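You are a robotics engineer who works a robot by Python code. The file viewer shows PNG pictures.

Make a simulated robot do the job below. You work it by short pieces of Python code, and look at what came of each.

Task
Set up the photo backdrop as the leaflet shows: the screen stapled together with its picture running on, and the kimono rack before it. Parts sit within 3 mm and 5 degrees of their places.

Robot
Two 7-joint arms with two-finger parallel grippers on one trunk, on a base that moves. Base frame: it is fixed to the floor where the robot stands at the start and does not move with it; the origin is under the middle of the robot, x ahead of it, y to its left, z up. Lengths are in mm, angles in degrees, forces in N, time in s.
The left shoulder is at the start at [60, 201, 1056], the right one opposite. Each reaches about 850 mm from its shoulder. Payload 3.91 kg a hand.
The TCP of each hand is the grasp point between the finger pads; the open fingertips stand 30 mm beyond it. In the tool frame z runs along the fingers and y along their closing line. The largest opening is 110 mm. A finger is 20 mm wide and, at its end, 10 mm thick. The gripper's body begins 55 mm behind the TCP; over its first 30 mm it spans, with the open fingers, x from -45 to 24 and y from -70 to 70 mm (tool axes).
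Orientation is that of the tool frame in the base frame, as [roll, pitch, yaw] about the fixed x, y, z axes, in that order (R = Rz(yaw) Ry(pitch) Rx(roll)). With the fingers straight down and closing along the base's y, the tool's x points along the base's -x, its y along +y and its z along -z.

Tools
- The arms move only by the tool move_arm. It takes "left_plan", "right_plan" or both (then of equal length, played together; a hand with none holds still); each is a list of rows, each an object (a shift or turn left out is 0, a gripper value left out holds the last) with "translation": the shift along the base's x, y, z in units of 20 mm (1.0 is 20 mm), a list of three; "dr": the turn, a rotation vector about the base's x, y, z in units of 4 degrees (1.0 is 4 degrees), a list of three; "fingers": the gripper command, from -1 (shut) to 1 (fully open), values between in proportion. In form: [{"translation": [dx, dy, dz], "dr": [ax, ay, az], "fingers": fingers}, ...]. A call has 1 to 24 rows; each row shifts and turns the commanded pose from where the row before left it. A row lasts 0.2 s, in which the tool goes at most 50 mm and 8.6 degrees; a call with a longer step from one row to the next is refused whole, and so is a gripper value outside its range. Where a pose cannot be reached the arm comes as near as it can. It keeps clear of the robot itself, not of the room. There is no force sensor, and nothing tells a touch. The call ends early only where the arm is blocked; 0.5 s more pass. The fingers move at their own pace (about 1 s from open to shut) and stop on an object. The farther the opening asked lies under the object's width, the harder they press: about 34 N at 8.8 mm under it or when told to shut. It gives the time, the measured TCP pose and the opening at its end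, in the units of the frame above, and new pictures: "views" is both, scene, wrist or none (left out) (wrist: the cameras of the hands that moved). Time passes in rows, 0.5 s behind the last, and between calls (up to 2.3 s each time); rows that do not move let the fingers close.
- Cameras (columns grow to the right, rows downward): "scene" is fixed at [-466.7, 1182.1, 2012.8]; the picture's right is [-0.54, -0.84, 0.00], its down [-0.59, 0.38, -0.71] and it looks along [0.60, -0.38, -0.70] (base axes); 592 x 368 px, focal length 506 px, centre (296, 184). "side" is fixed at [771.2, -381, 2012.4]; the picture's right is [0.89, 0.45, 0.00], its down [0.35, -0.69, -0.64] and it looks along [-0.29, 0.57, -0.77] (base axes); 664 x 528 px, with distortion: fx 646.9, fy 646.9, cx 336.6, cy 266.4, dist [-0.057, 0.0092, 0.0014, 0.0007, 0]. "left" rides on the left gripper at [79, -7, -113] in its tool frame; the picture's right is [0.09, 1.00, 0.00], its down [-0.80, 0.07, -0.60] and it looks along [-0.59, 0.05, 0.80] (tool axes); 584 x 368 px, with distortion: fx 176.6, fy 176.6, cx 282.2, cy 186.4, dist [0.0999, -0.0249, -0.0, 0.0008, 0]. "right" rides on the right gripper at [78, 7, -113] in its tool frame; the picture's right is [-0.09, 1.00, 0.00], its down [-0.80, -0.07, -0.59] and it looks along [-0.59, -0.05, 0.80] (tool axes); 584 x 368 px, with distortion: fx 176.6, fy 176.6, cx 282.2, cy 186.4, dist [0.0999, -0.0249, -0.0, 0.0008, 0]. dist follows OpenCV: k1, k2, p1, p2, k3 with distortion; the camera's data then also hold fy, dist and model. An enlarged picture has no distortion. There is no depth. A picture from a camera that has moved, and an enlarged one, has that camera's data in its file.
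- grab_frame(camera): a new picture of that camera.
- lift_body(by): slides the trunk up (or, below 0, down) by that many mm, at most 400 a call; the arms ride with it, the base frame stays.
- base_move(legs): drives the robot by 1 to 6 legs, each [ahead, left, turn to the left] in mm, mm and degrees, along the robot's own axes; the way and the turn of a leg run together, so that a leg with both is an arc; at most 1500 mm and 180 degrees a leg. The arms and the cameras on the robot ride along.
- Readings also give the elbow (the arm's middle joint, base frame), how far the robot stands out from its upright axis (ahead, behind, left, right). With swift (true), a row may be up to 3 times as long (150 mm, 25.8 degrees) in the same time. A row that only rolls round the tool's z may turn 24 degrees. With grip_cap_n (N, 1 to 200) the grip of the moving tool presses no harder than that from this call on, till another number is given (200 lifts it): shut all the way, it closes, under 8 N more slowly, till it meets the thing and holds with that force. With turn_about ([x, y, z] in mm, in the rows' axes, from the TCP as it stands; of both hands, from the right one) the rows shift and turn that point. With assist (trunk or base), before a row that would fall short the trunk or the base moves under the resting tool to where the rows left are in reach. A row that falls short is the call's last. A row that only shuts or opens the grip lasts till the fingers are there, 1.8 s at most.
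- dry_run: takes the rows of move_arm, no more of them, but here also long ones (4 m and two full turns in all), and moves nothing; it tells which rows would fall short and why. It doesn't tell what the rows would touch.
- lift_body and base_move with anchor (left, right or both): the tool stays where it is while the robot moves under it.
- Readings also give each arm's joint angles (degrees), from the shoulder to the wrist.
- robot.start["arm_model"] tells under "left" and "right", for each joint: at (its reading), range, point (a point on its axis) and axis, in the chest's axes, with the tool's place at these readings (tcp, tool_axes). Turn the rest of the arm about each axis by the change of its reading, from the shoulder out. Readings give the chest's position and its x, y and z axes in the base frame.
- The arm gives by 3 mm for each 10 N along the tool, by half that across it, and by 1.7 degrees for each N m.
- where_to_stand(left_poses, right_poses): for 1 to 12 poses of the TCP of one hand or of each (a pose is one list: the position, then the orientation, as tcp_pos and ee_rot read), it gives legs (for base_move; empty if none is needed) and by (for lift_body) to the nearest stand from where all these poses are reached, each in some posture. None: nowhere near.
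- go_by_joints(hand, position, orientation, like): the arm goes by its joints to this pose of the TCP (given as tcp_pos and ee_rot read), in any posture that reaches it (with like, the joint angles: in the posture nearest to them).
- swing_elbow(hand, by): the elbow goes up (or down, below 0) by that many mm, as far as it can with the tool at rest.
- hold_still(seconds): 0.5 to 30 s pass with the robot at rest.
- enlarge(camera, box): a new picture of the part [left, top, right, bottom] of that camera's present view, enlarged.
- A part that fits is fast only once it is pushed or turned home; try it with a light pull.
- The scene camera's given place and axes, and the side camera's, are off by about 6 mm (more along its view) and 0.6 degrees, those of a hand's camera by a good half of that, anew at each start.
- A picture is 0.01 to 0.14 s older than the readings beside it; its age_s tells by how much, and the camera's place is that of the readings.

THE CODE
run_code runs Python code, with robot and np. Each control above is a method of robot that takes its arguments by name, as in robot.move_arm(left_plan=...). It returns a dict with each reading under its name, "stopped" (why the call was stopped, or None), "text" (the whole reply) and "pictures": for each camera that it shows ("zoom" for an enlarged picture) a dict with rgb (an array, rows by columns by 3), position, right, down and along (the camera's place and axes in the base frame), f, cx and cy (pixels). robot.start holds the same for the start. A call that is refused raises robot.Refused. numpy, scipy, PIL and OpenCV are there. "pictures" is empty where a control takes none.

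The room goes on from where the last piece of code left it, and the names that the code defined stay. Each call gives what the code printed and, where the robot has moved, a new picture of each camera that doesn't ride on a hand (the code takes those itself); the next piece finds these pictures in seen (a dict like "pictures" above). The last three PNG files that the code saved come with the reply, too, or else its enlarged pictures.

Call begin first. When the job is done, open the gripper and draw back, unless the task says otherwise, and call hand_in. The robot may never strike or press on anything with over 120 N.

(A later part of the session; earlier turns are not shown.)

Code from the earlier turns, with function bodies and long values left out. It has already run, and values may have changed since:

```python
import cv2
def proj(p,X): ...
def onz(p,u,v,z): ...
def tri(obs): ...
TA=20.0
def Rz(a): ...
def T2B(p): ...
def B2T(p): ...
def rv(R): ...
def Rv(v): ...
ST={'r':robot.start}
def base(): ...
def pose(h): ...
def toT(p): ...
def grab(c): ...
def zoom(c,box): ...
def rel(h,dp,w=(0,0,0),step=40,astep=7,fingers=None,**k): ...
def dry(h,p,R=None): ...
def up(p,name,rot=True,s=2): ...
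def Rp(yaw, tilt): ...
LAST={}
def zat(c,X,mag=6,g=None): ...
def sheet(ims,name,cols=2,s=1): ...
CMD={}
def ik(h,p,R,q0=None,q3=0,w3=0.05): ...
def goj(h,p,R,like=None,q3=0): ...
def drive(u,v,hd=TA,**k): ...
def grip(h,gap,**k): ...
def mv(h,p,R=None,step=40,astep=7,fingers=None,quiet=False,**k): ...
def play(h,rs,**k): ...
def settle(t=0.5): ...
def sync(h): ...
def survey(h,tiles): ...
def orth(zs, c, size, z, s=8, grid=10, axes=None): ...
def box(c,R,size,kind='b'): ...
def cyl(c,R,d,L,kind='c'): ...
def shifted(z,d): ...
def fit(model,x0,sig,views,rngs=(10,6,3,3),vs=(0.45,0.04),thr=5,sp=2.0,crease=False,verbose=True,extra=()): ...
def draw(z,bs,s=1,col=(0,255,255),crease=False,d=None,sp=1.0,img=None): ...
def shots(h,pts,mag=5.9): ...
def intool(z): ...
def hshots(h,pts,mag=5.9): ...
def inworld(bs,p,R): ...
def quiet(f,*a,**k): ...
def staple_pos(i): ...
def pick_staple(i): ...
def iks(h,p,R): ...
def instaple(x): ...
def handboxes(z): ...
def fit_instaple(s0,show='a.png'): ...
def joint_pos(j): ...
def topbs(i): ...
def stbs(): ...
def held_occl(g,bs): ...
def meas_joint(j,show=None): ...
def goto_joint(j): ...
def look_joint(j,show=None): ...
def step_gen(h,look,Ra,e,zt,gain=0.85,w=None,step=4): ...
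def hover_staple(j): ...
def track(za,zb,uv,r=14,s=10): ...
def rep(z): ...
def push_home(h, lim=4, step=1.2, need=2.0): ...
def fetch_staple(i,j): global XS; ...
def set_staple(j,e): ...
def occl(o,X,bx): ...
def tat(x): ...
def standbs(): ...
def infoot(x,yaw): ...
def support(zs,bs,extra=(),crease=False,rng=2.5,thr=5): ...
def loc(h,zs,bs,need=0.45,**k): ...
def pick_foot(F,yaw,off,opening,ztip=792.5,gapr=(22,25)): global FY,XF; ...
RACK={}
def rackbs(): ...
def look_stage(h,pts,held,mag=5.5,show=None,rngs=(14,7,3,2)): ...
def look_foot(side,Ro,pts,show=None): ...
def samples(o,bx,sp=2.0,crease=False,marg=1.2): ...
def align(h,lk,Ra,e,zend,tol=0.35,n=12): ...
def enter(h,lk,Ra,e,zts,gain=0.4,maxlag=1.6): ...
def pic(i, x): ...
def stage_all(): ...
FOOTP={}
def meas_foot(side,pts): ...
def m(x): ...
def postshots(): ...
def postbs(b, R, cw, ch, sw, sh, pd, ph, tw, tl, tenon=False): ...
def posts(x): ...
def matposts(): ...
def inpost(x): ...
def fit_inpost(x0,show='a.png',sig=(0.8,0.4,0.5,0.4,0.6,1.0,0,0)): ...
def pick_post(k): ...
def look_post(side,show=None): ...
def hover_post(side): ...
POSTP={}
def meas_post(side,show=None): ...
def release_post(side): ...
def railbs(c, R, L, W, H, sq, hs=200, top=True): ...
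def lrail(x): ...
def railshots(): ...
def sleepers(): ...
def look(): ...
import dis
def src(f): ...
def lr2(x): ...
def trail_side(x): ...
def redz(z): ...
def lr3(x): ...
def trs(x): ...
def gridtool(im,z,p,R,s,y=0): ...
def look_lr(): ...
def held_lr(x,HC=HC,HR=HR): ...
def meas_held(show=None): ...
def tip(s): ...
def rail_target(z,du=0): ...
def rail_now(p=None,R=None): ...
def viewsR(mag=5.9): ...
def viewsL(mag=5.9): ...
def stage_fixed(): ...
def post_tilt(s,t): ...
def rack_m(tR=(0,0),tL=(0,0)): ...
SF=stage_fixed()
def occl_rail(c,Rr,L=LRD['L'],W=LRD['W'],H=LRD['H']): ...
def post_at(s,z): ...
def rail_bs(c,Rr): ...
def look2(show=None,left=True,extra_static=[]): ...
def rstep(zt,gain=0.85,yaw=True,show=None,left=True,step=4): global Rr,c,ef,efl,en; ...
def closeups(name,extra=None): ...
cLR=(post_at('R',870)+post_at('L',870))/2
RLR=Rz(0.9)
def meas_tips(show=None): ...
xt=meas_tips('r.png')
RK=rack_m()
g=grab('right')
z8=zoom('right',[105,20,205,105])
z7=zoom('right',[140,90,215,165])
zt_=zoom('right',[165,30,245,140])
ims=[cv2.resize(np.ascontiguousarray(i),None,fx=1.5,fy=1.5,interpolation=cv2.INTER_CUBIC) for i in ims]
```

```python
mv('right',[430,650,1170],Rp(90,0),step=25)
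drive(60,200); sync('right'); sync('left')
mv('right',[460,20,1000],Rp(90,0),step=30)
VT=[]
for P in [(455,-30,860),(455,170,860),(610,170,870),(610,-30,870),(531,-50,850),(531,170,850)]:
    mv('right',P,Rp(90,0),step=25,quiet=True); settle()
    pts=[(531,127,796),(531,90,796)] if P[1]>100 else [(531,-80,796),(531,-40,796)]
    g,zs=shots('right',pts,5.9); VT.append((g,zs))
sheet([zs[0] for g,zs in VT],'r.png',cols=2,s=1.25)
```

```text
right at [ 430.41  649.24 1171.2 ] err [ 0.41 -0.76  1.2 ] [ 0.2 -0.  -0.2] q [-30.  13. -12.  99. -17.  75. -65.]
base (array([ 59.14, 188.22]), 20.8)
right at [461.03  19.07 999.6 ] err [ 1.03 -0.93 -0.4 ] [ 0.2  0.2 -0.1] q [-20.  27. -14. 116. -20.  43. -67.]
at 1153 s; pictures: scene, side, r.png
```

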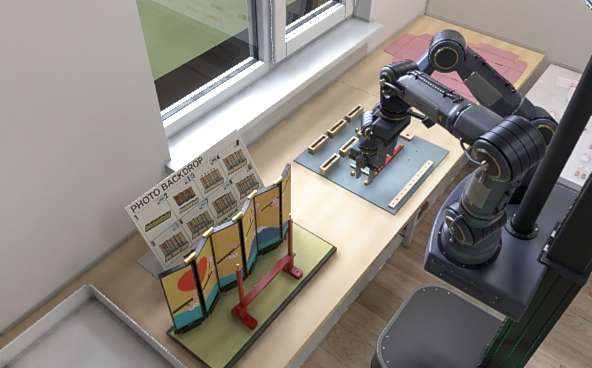

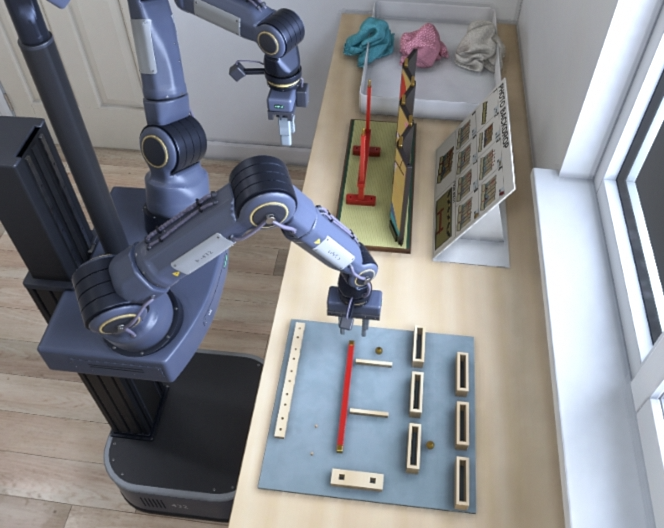

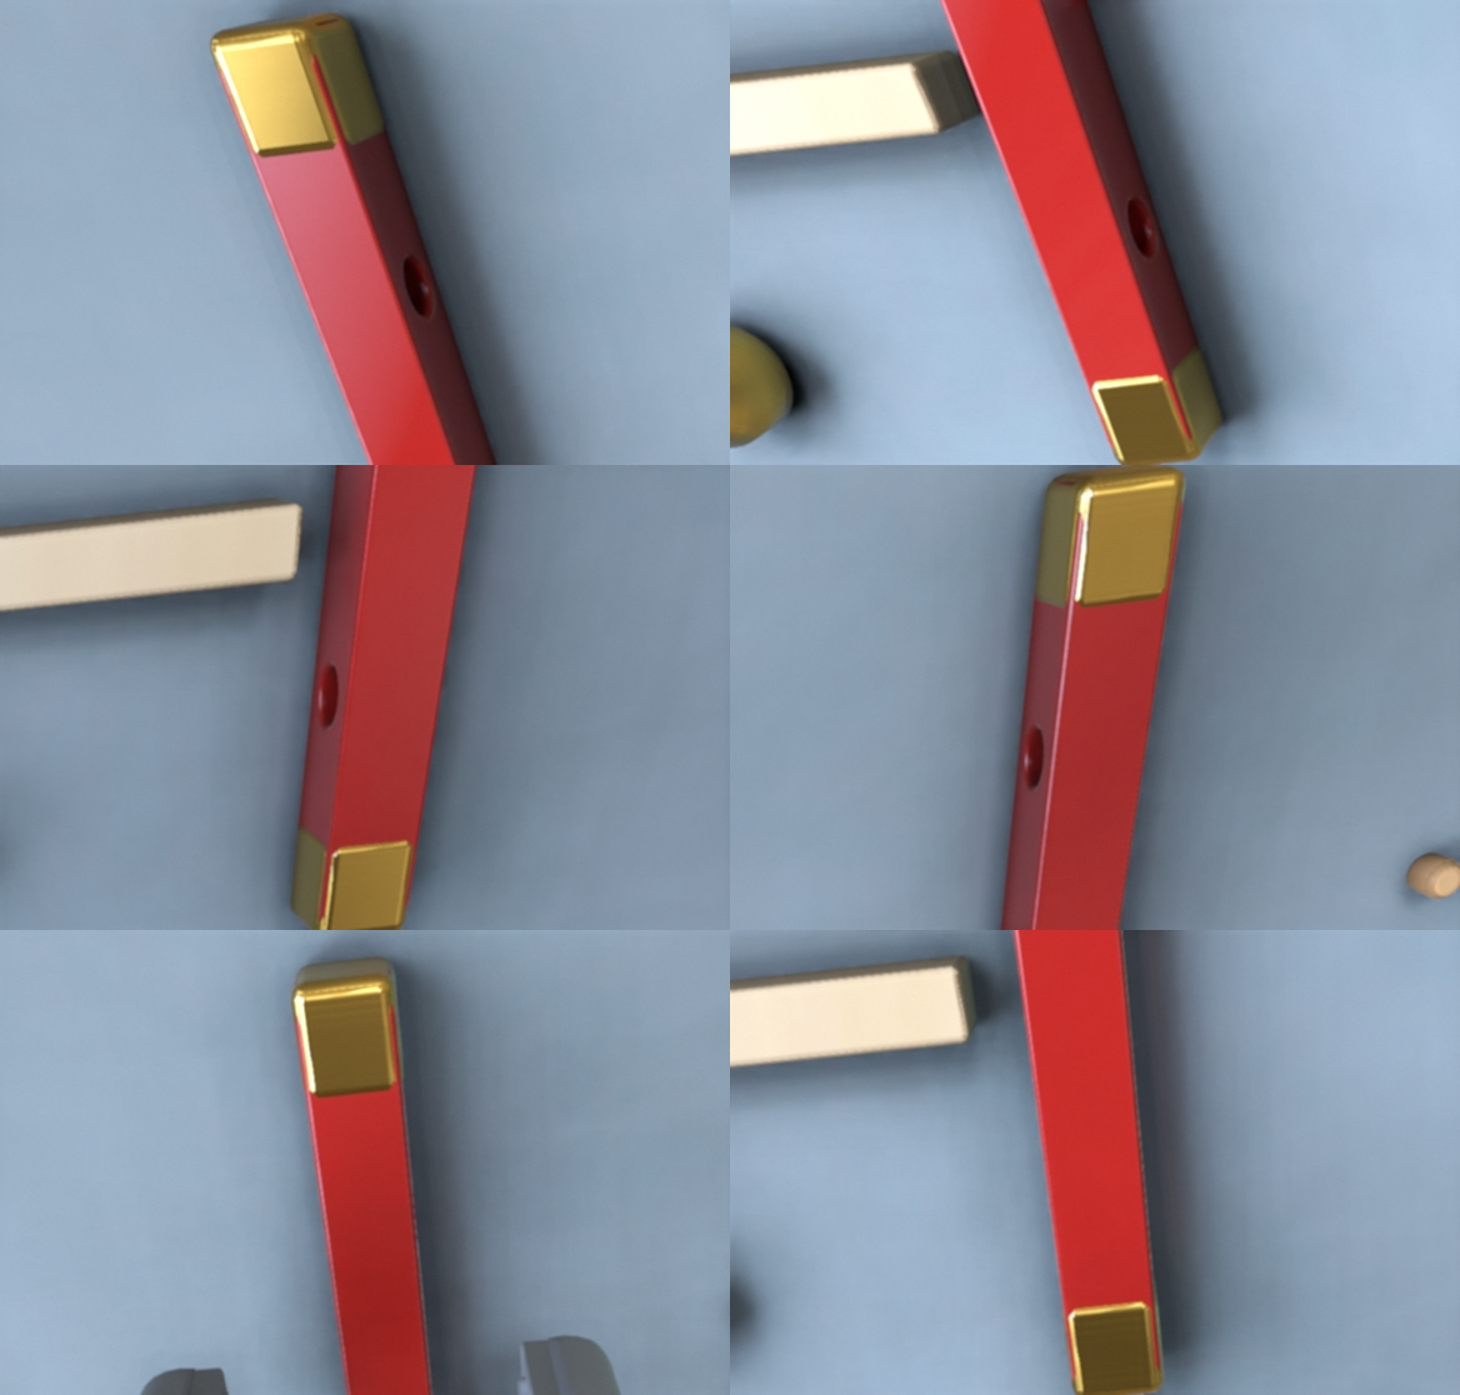

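```python
VTR=[[redz(z) for z in zs] for g,zs in VT]
def trs(x): return [box([x[0],x[1],788.3+x[6]+x[4]/2],Rz(x[2])@Rv([0,90,0]),[x[4],x[3],x[5]],'b')]
XR,d2,sd=fit(trs,[530.6,26.7,0.68,260,14.5,11.8,0.4],[2,2,1,3,2,1,0.5],VTR,rngs=(14,8,5,3,3),extra=sleepers())
print(d2)
# holes
def trh(x):
    R=Rz(XR[2])@Rv([0,90,0]); c=np.array([XR[0],x[0],788.3+x[3]])
    return [(b[0],b[1],b[2]-0.3,'o') for b in trs(XR)]+[cyl(c+s*x[1]/2*R[:,1]+R[:,2]*t*XR[5]/2,R@Rv([0,90-90*t,0]),x[2],0.01,'h') for s in(-1,1) for t in(-1,1)]
VTs=[[shifted(z,d2[k]) for z in zs] for k,(g,zs) in enumerate(VT[:4])]
XH,d3,sd=fit(trh,[XR[1],200,7,XR[6]+XR[4]/2],[2,1,1,1],VTs,rngs=(10,6,3,2),vs=None,sp=0.8)
sheet([draw(VT[k][1][0],trs(XR)+trh(XH)[1:],1.25,d=d2[k],sp=2) for k in range(6)],'r.png',cols=2)
```

```text
fit [531.15  26.71   0.61 259.31  13.    12.01   0.58] 
 sd [0.2  0.25 0.05 0.49 0.27 0.1  0.4 ] n 250 med 0.22 inl 0.92
[[-0.16 -0.18  0.01 -0.01  0.    0.  ]
 [-0.15 -0.33 -0.17 -0.01  0.01 -0.01]
 [ 0.03  0.35  0.04  0.01  0.   -0.01]
 [ 0.02  0.29  0.02  0.01 -0.   -0.01]
 [ 0.75 -0.12  0.04 -0.   -0.02 -0.01]
 [-0.53 -0.01 -0.08 -0.    0.01 -0.  ]]
fit [ 27.04 199.95   7.05   7.25] 
 sd [0.08 0.16 0.15 0.15] n 92 med 0.48 inl 0.79
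at 1153 s; pictures: r.png
```

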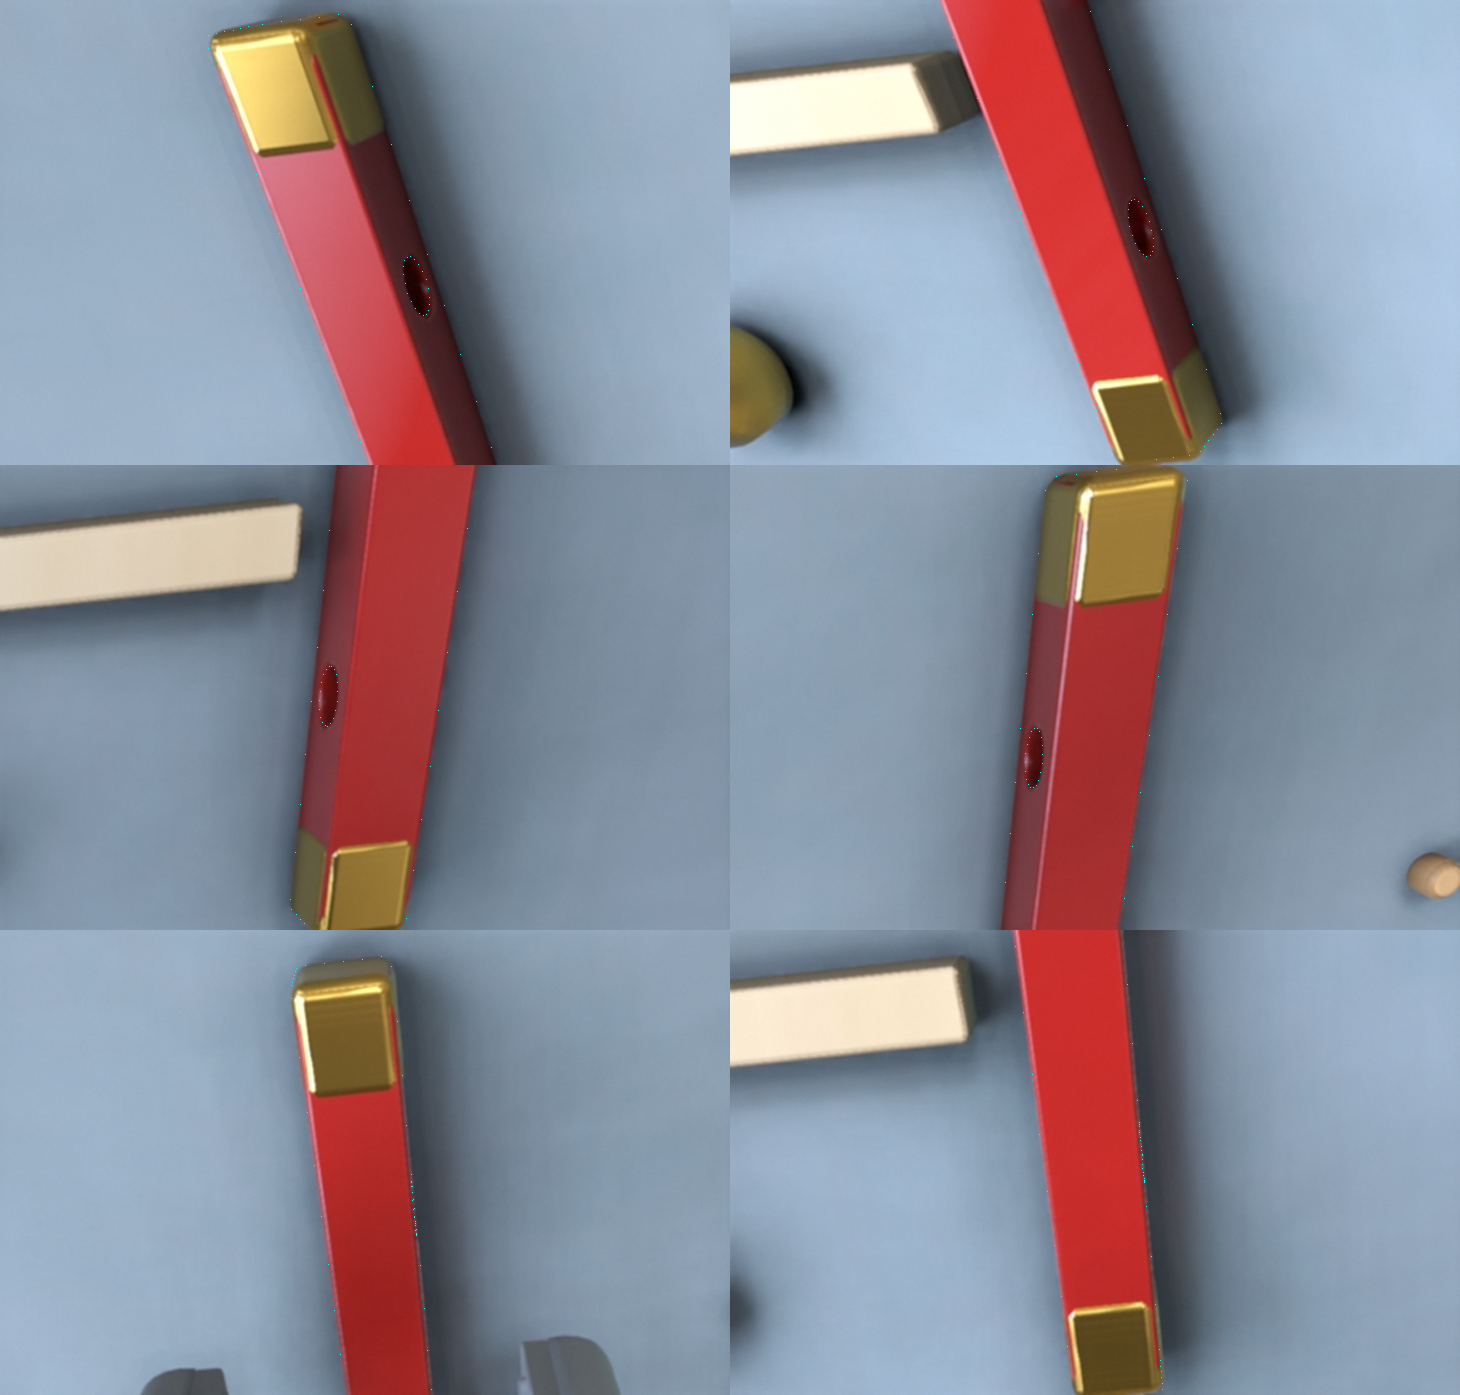

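```python
cT=np.array([XR[0],26.9,795.4]); RT=Rz(XR[2])
TSIDE=[box(cT,RT@Rv([0,90,0]),[13,259.4,12],'b')]
mv('right',[531,27,900],Rp(90,0),step=25,quiet=True)
Rtl=Rv([0,-55,0])@Rp(90,0); C=np.array([568,45,809.1])
print(dry('right',C-26.5*Rtl[:,2],Rtl)[:800])
mv('right',[531,27,900],Rp(0,0),astep=8)
Rg=RT@Rp(-90,0); pg=cT-26.5*Rg[:,2]
grip('right',26)
mv('right',[531,27,900],Rg,astep=8)
mv('right',pg+[0,0,25],Rg,step=15)
def look_t():
    settle(); g,zs=shots('right',[cT+[0,115,5],cT+[0,50,5]],5.5); zs=[redz(z) for z in zs]
    return loc('right',zs,TSIDE,setc=False,rngs=(14,7,3,2),vs=(0.8,0.05),extra=sleepers())
p,R=look_t(); print(LAST['sup'],p-pg)
sheet([draw(z,LAST['bs'],1.3,sp=2) for z in LAST['zs']],'r.png')
```

```text
right at [445.16 192.39 900.  ] err [-85.84 165.39  -0.  ] [-0.08 -0.12 19.29] q [-18.  45. -17. 112. -17.  27. -68.]
every row is in reach
right at [445.16 192.29 900.  ] err [-85.84 165.29  -0.  ] [-0.12  0.08 19.29] q [-33.  51. -37. 112.  18.  28.  -8.]
right at [445.26 191.99 899.5 ] err [-85.74 164.99  -0.5 ] [-0.02  0.1  19.29] q [-45.  61. -54. 112.  48.  36.  57.]
right at [446.26 192.18 847.  ] err [-84.89 165.28   0.1 ] [-0.04  0.2  19.39] q [-39.  67. -48. 110.  54.  29.  52.]
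loc [446.93 193.54 846.48] d [0. 0. 0. 0. 0. 0.] vs cmd [-84.22 166.64  -0.42] [-0.05  0.14 19.47]
Traceback (most recent call last):
  File "code136", line 15, in <module>
    p,R=look_t(); print(LAST['sup'],p-pg)
        ~~~~~~^^
  File "code136", line 14, in look_t
    return loc('right',zs,TSIDE,setc=False,rngs=(14,7,3,2),vs=(0.8,0.05),extra=sleepers())
  File "code74", line 13, in loc
    sheet([draw(z,bs,1.3,sp=2) for z in zs],'fail.png'); raise RuntimeError('model not seen: %.2f of %d'%(s,n))
                                                         ^^^^^^^^^^^^^^^^^^^^^^^^^^^^^^^^^^^^^^^^^^^^^^^^^^^^^^
RuntimeError: model not seen: 0.00 of 1
at 1163 s; pictures: scene, side, fail.png
```

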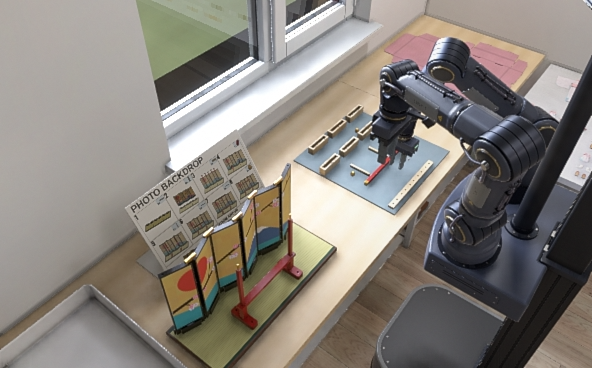

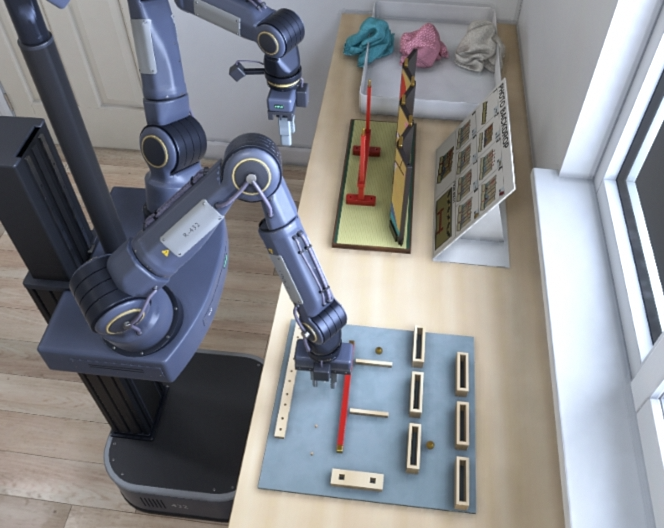

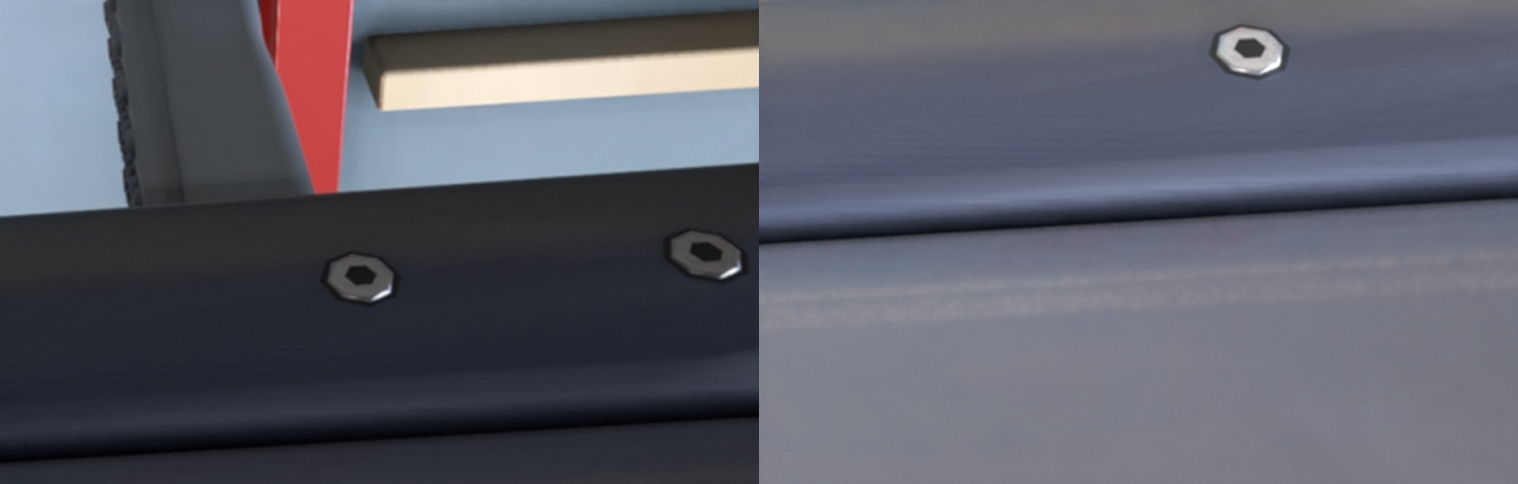

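```python
import types
RT=Rz(TA); print(TA)
def gnames(code):
    s=set(i.argval for i in dis.get_instructions(code) if i.opname in('LOAD_GLOBAL','LOAD_NAME'))
    for k in code.co_consts:
        if isinstance(k,types.CodeType): s|=gnames(k)
    return s
G_=globals(); use={}
todo=[pose,sync,mv,rel,grip,settle,drive,base,Rp,Rz,Rv,rv,grab,zoom,zat,shots,hshots,intool,survey,loc,fit,draw,railbs,postbs,sleepers,push_home,goj,sheet,up,orth,tri,onz,proj,stage_all,look2,dry,ik,quiet,meas_tips]; seen_f=set()
while todo:
    f_=todo.pop()
    if f_ in seen_f: continue
    seen_f.add(f_)
    for n_ in gnames(f_.__code__):
        if n_ in G_:
            v_=G_[n_]
            if isinstance(v_,types.FunctionType):
                if v_.__globals__ is G_: todo.append(v_)
            elif not isinstance(v_,(types.ModuleType,type)): use.setdefault(n_,[]).append(f_.__name__)
print(use)
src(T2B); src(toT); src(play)
print(pose('right'))
```

```text
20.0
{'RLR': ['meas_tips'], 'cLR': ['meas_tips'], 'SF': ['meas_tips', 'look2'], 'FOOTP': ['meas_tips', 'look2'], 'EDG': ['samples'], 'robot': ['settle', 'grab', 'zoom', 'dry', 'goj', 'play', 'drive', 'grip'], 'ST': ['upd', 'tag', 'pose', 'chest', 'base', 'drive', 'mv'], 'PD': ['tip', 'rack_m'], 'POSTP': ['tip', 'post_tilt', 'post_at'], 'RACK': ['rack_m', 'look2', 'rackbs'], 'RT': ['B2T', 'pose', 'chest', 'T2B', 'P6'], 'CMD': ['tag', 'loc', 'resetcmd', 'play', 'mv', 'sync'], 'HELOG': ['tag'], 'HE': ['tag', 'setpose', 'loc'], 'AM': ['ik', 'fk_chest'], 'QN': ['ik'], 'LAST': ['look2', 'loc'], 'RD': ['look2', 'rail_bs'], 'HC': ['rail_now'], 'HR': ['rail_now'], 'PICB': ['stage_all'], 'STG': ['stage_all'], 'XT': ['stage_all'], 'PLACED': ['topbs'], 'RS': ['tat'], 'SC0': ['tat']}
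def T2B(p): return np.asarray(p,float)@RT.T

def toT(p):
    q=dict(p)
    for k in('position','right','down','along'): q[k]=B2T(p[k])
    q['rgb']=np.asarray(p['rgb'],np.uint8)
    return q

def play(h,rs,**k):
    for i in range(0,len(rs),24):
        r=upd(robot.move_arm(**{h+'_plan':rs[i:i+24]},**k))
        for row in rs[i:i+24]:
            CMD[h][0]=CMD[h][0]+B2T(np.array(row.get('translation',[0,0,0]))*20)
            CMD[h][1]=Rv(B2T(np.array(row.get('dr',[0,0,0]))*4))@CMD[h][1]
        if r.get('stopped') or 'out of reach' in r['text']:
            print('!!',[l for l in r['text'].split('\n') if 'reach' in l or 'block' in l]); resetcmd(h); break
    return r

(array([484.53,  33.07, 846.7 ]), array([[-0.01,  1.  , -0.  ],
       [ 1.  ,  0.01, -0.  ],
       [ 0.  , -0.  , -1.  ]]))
at 1163 s; pictures: none, as the robot has not moved
```

```python
sync('right'); sync('left')
RTr=Rz(XR[2]); TSIDE=[box(cT,RTr@Rv([0,90,0]),[13,259.4,12],'b')]
Rg=RTr@Rp(-90,0); pg=cT-26.5*Rg[:,2]
mv('right',pg+[0,0,25],Rg,step=15)
p,R=look_t(); print(LAST['sup'],p-pg)
sheet([draw(z,LAST['bs'],1.3,sp=2) for z in LAST['zs']],'r.png')
print(ST['r']['text'][:1500])
```

```text
right at [529.56  27.54 847.3 ] err [-1.59  0.64  0.4 ] [-0.    0.2  -0.01] q [-36.  70. -50. 100.  50.  36.  56.]
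loc [529.89  27.18 847.24] d [-0.63 -0.01 -0.29  0.    0.01 -0.  ] vs cmd [-1.26  0.28  0.34] [0.03 0.18 0.08]
(1.0, 28) [-1.26  0.28 25.34]
time: 1164.4
left_tcp_pos: [212.3, 493.3, 1199.8]
left_ee_rot: [-179.9, -0.1, -160.0]
left_finger_gap: 29.6
left_joint angles: [-23.2, -5.9, -1.7, 110.8, -19.0, 83.1, 24.6]
left_elbow: [-97.6, 513.8, 1442.5]
right_tcp_pos: [488.1, 207.2, 847.3]
right_ee_rot: [-179.9, 0.0, 110.6]
right_finger_gap: 26.0
right_joint angles: [-36.1, 69.7, -50.4, 100.5, 50.2, 35.8, 56.0]
right_elbow: [305.5, 247.0, 1305.2]
trunk travel left (down, up): [-577.0, 13.0]
robot x, y, heading: [-8.8, 197.2, 20.8]
stands out: [526.0, 287.0, 402.0, 297.0]
chest position: [-7.0, 199.8, 1131.9]
chest axes: [[0.9357, 0.3527, -0.0016], [-0.3527, 0.9357, -0.0006], [0.0013, 0.0011, 1.0]]
at 1164 s; pictures: scene, side, r.png
```

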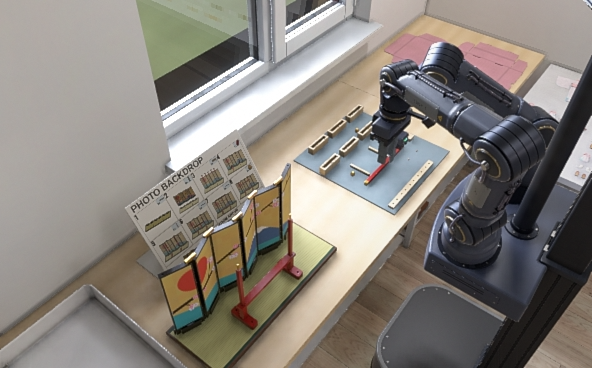

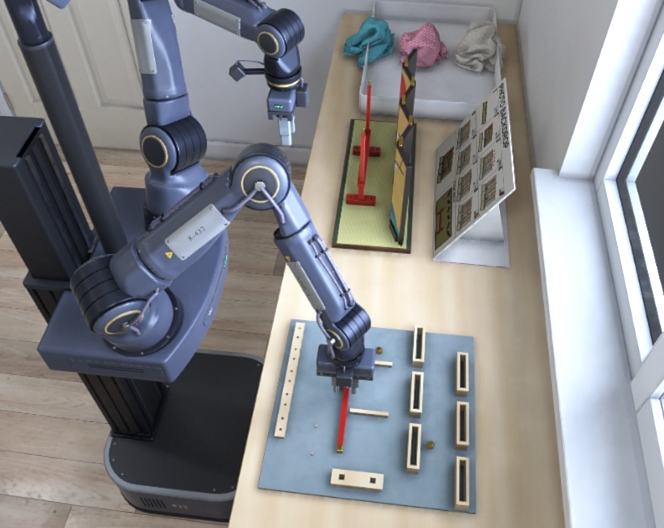

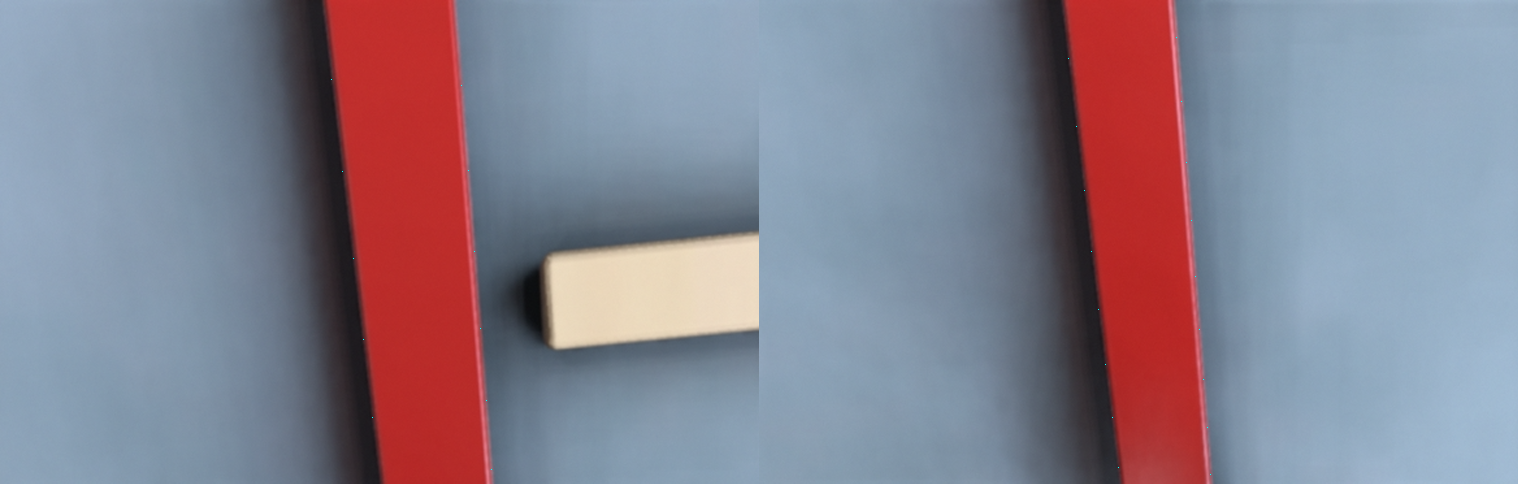

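```python
rel('right',[1.0,-0.2,-15],step=6); p,R=look_t(); e=p-pg
rel('right',[-0.6*e[0],0,pg[2]-p[2]],step=4); p,R=look_t(); print(p-pg,pose('right')[0]-pg)
print(grip('right',0)); settle()
p,R=look_t(); print(p-pg)
HT=(R.T@(cT-p),R.T@RTr@Rv([0,90,0])); print(HT)
sync('right'); rel('right',[0,0,10],step=3); rel('right',[0,0,80],step=15); settle(); print(ST['r']['right_finger_gap'])
up(grab('right'),'r.png')
```

```text
loc [531.26  26.02 832.41] d [ 0.42  0.   -0.31  0.   -0.    0.  ] vs cmd [-0.89 -0.68  0.51] [-0.02  0.07  0.11]
loc [530.54  26.98 821.91] d [-0.64 -0.01 -0.06  0.    0.01  0.01] vs cmd [-1.54  0.28  0.52] [0.03 0.13 0.02]
[-0.6   0.08  0.01] [-0.86 -0.26 -0.6 ]
10.7
loc [531.26  27.23 821.65] d [-1.31 -0.01 -0.11  0.    0.02  0.  ] vs cmd [-0.82  0.53  0.26] [-0.04  0.21  0.08]
[ 0.11  0.33 -0.25]
(array([-0.31, -0.02, 26.25]), array([[ 0.,  1., -0.],
       [ 0.,  0.,  1.],
       [ 1., -0., -0.]]))
10.7
at 1172 s; pictures: scene, side, r.png
```

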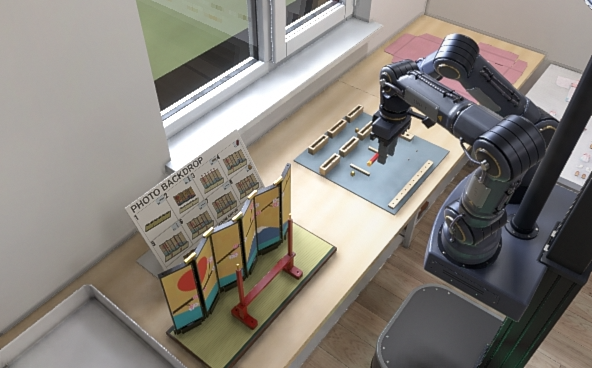

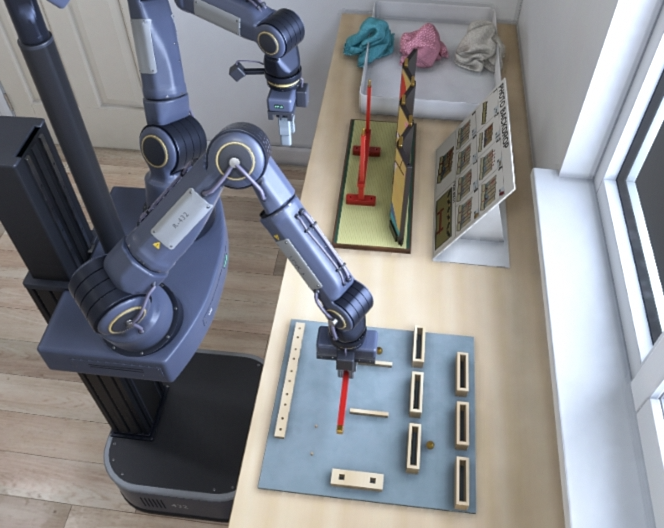

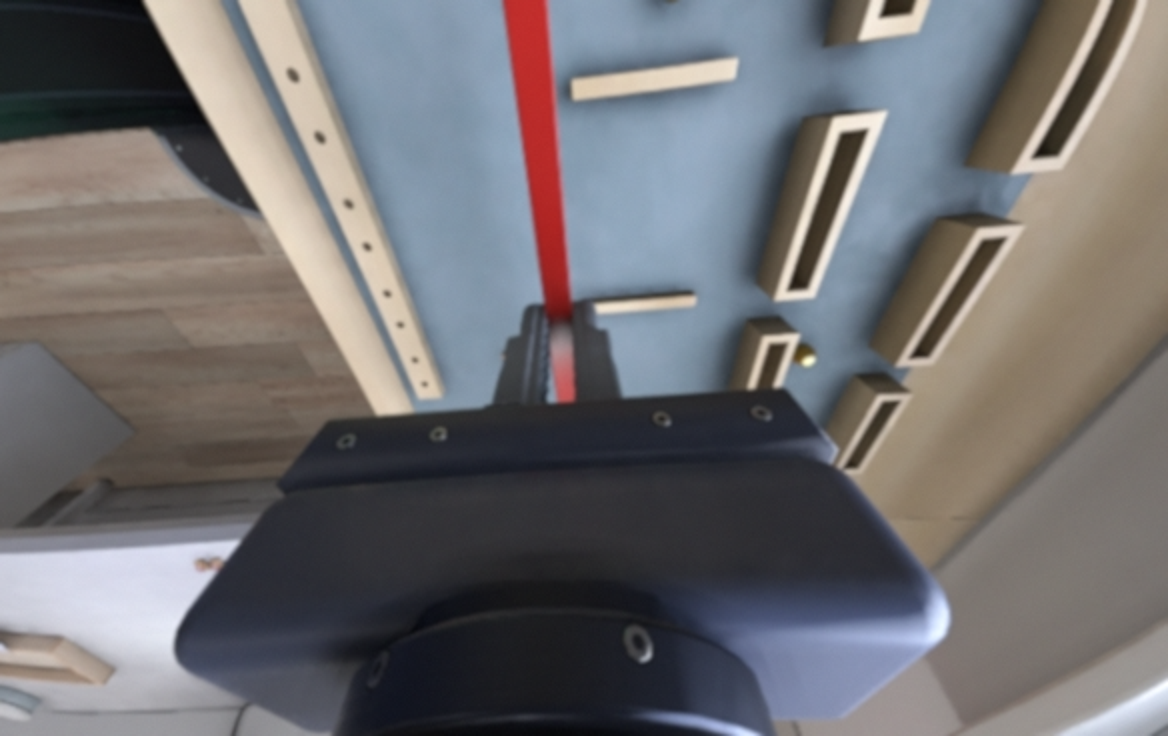

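```python
sync('right')
mv('right',[560,40,915],Rp(0,0),step=10,astep=6)
mv('right',[568,45,915],Rp(90,0),step=10,astep=6); settle()
print(ST['r']['right_finger_gap'])
Cq=np.array([568,45,860.])
print(dry('right',Cq-Rtl@HT[0],Rtl)[:800])
for q3_ in(0,-20,-40): print(ik('right',Cq-Rtl@HT[0],Rtl,q3=q3_))
```

```text
right at [558.15  40.02 916.  ] err [-1.85  0.02  1.  ] [ 0.1  0.2 -0.5] q [-32.  56. -39.  95.  18.  40.  -6.]
right at [567.58  46.05 916.4 ] err [-0.42  1.05  1.4 ] [ 0.1  0.2 -0.3] q [-17.  51. -17.  93. -10.  40. -75.]
10.7
every row is in reach
(array([   3.51,   61.77,    6.68,  125.36, -161.  ,   65.86,   60.48]), 8.10122647485273)
(array([   2.61,   61.72,    5.78,  125.36, -161.  ,   65.66,   61.37]), 8.105765166660815)
(array([   1.72,   61.68,    4.88,  125.36, -161.  ,   65.45,   62.26]), 8.11556674731968)
at 1179 s; pictures: scene, side
```

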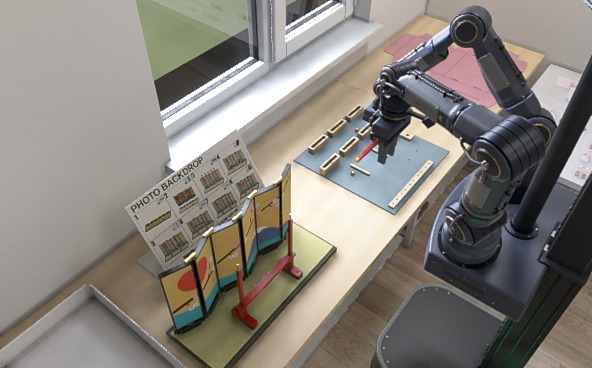

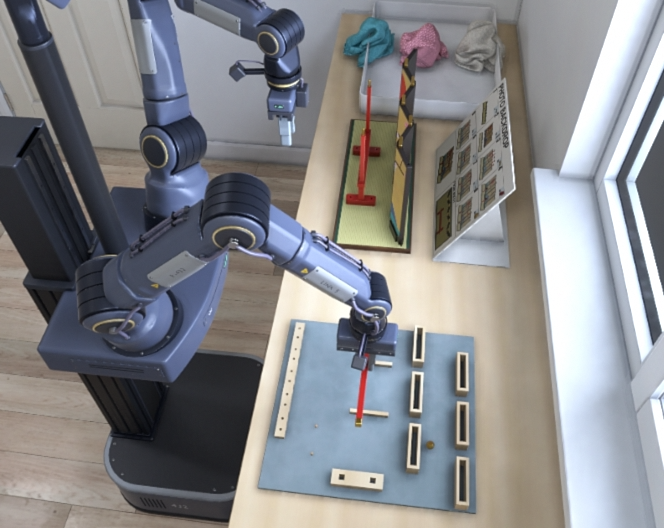

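```python
Cq=np.array([568,45,880.])
for a_ in(15,28,42,55):
    Rq=Rv([0,-a_,0])@Rp(90,0); mv('right',Cq-Rq@HT[0],Rq,step=10,astep=3)
settle(); print(ST['r']['right_finger_gap'], B2T(np.array(ST['r']['right_elbow'])))
up(grab('right'),'r.png')
```

```text
right at [560.12  43.98 906.9 ] err [-1.07 -0.71  1.55] [ 0.   0.2 -0.5] q [-24.  49. -24. 107. -15.  15. -68.]
right at [556.33  44.08 903.1 ] err [ 0.67 -0.61 -0.07] [ 0.2  0.2 -0.1] q [-34.  53. -35. 116. -14.  -7. -63.]
right at [548.93  44.22 900.1 ] err [-1.5  -0.47  0.61] [ 0.   0.4 -0.1] q [-41.  61. -42. 124.  -4. -32. -64.]
right at [545.33  44.57 896.7 ] err [-1.16 -0.12  1.66] [ 0.3  0.1 -0.1] q [-42.  71. -41. 128.   6. -54. -64.]
10.7 [ 361.86  157.11 1308.4 ]
at 1185 s; pictures: scene, side, r.png
```

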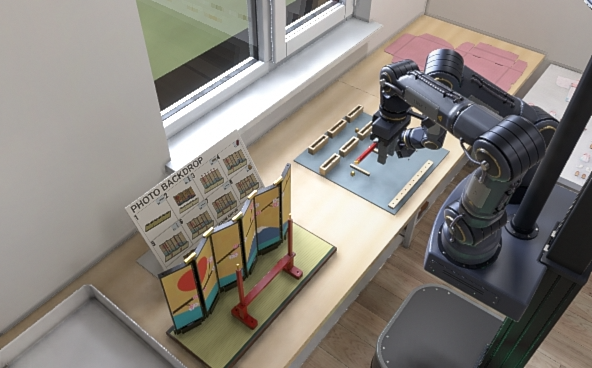

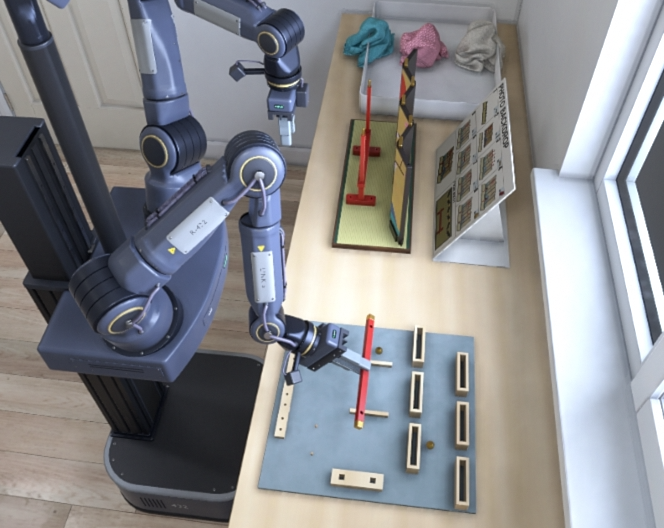

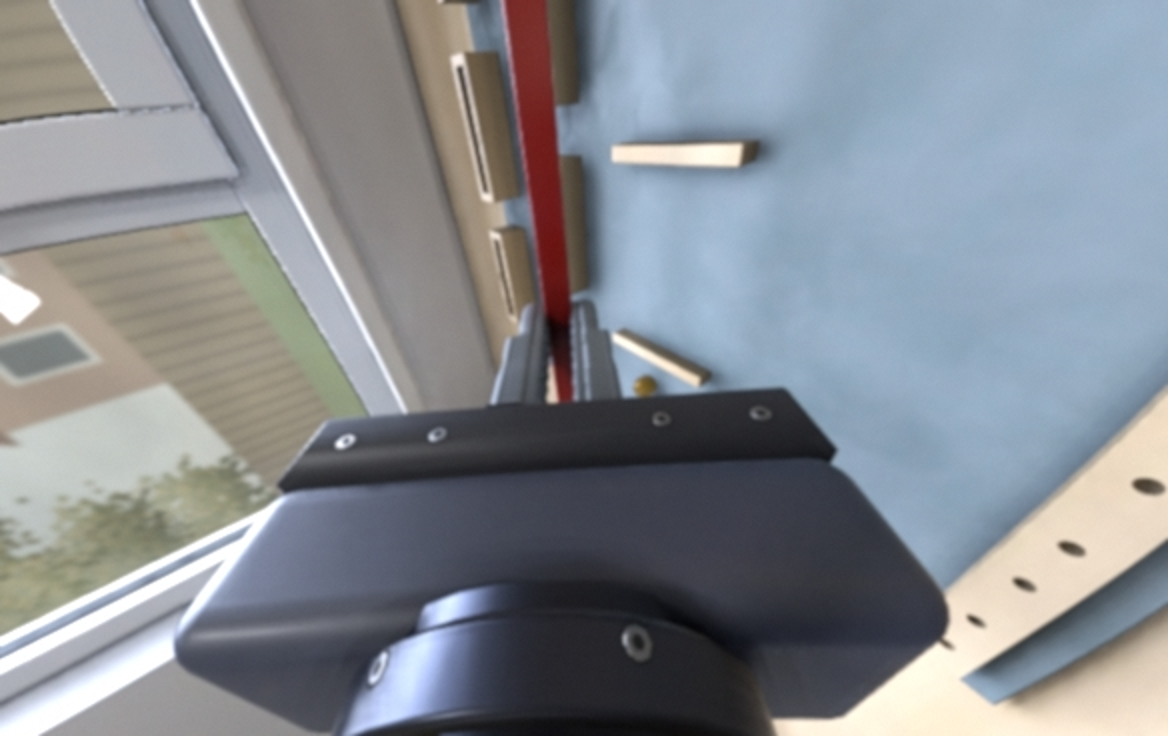

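```python
Cq=np.array([568,45,821.]); mv('right',Cq-Rtl@HT[0],Rtl,step=8)
SLB=[box([582,v_,794.4],Rz(0.08),[80,8,12.2],'b') for v_ in(110.3,-9.7)]
def look_sl():
    settle(); g,zs=shots('right',[[575,-9.7,797],[570,110,797]],5.5)
    ex=held_occl(g,[box(HT[0],HT[1],[14,260,13])])
    p,R=loc('right',zs,SLB,setc=False,rngs=(14,7,3,2),vs=(1.0,0.05),extra=ex)
    print('rail centre',p+R@HT[0],'reading',pose('right')[0]+pose('right')[1]@HT[0],LAST['sup']); return p,R
p,R=look_sl()
sheet([draw(z,SLB+inworld([box(HT[0],HT[1],[13,260,12])],p,R),1.3,sp=2) for z in LAST['zs']]+[zat('side',[520,45,820],5)],'r.png')
```

```text
right at [544.29  43.46 836.7 ] err [-2.2  -1.23  0.66] [ 0.1  0.2 -0.1] q [-37.  83. -38. 122.  10. -60. -63.]
loc [544.87  42.6  836.34] d [-0.21 -0.54 -0.24 -0.    0.   -0.01] vs cmd [-1.62 -2.09  0.3 ] [ 0.09  0.16 -0.11]
Traceback (most recent call last):
  File "code142", line 9, in <module>
    p,R=look_sl()
        ~~~~~~~^^
  File "code142", line 7, in look_sl
    p,R=loc('right',zs,SLB,setc=False,rngs=(14,7,3,2),vs=(1.0,0.05),extra=ex)
        ~~~^^^^^^^^^^^^^^^^^^^^^^^^^^^^^^^^^^^^^^^^^^^^^^^^^^^^^^^^^^^^^^^^^^
  File "code74", line 13, in loc
    sheet([draw(z,bs,1.3,sp=2) for z in zs],'fail.png'); raise RuntimeError('model not seen: %.2f of %d'%(s,n))
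                                                         ^^^^^^^^^^^^^^^^^^^^^^^^^^^^^^^^^^^^^^^^^^^^^^^^^^^^^^
RuntimeError: model not seen: 0.26 of 62
at 1188 s; pictures: scene, side, fail.png
```

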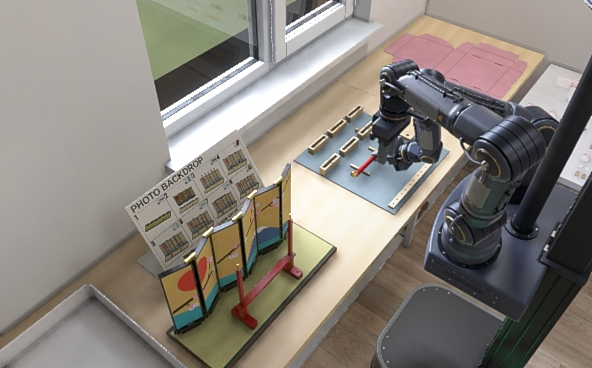

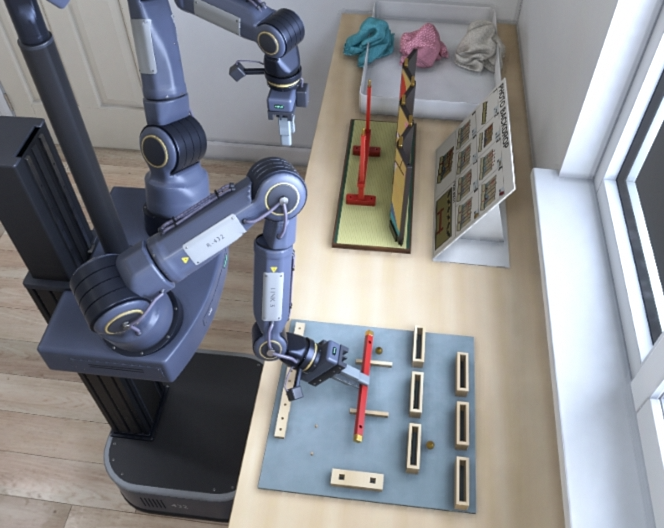

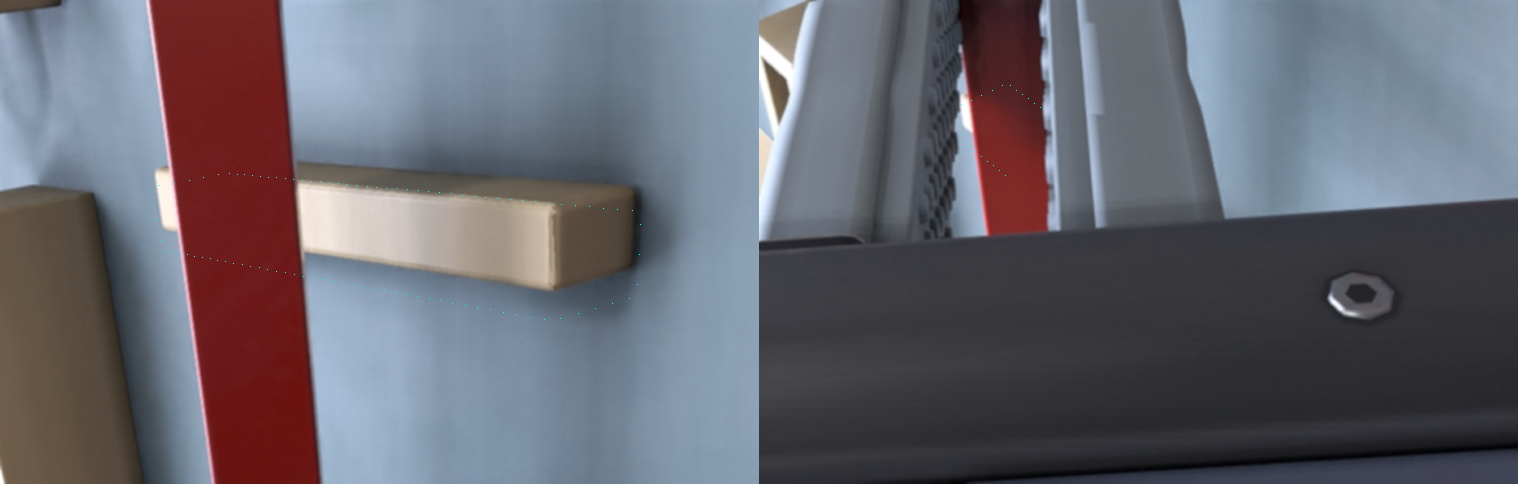

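```python
def railz(): p_,R_=pose('right'); return (p_+R_@HT[0])
rel('right',[1.5,1,-9],step=3); settle(); print(railz())
rel('right',[0,0,-3.2],step=1.6); settle(); print(railz())
z1=zat('right',[575,-9.7,797],5.5)
print(grip('right',19)); settle(); z2=zat('right',[575,-9.7,797],5.5)
sync('right'); p,R=CMD['right']
rel('right',[-4,0,0],step=1.5)
z3=zat('right',[575,-9.7,797],5.5)
rel('right',-22*R[:,2],step=3); settle()
z4=zat('right',[575,-9.7,797],5.5)
sheet([z1,z2,z3,z4],'r.png',s=1.2)
```

```text
[566.99  46.29 811.98]
[566.81  46.67 809.58]
18.7
at 1195 s; pictures: scene, side, r.png
```

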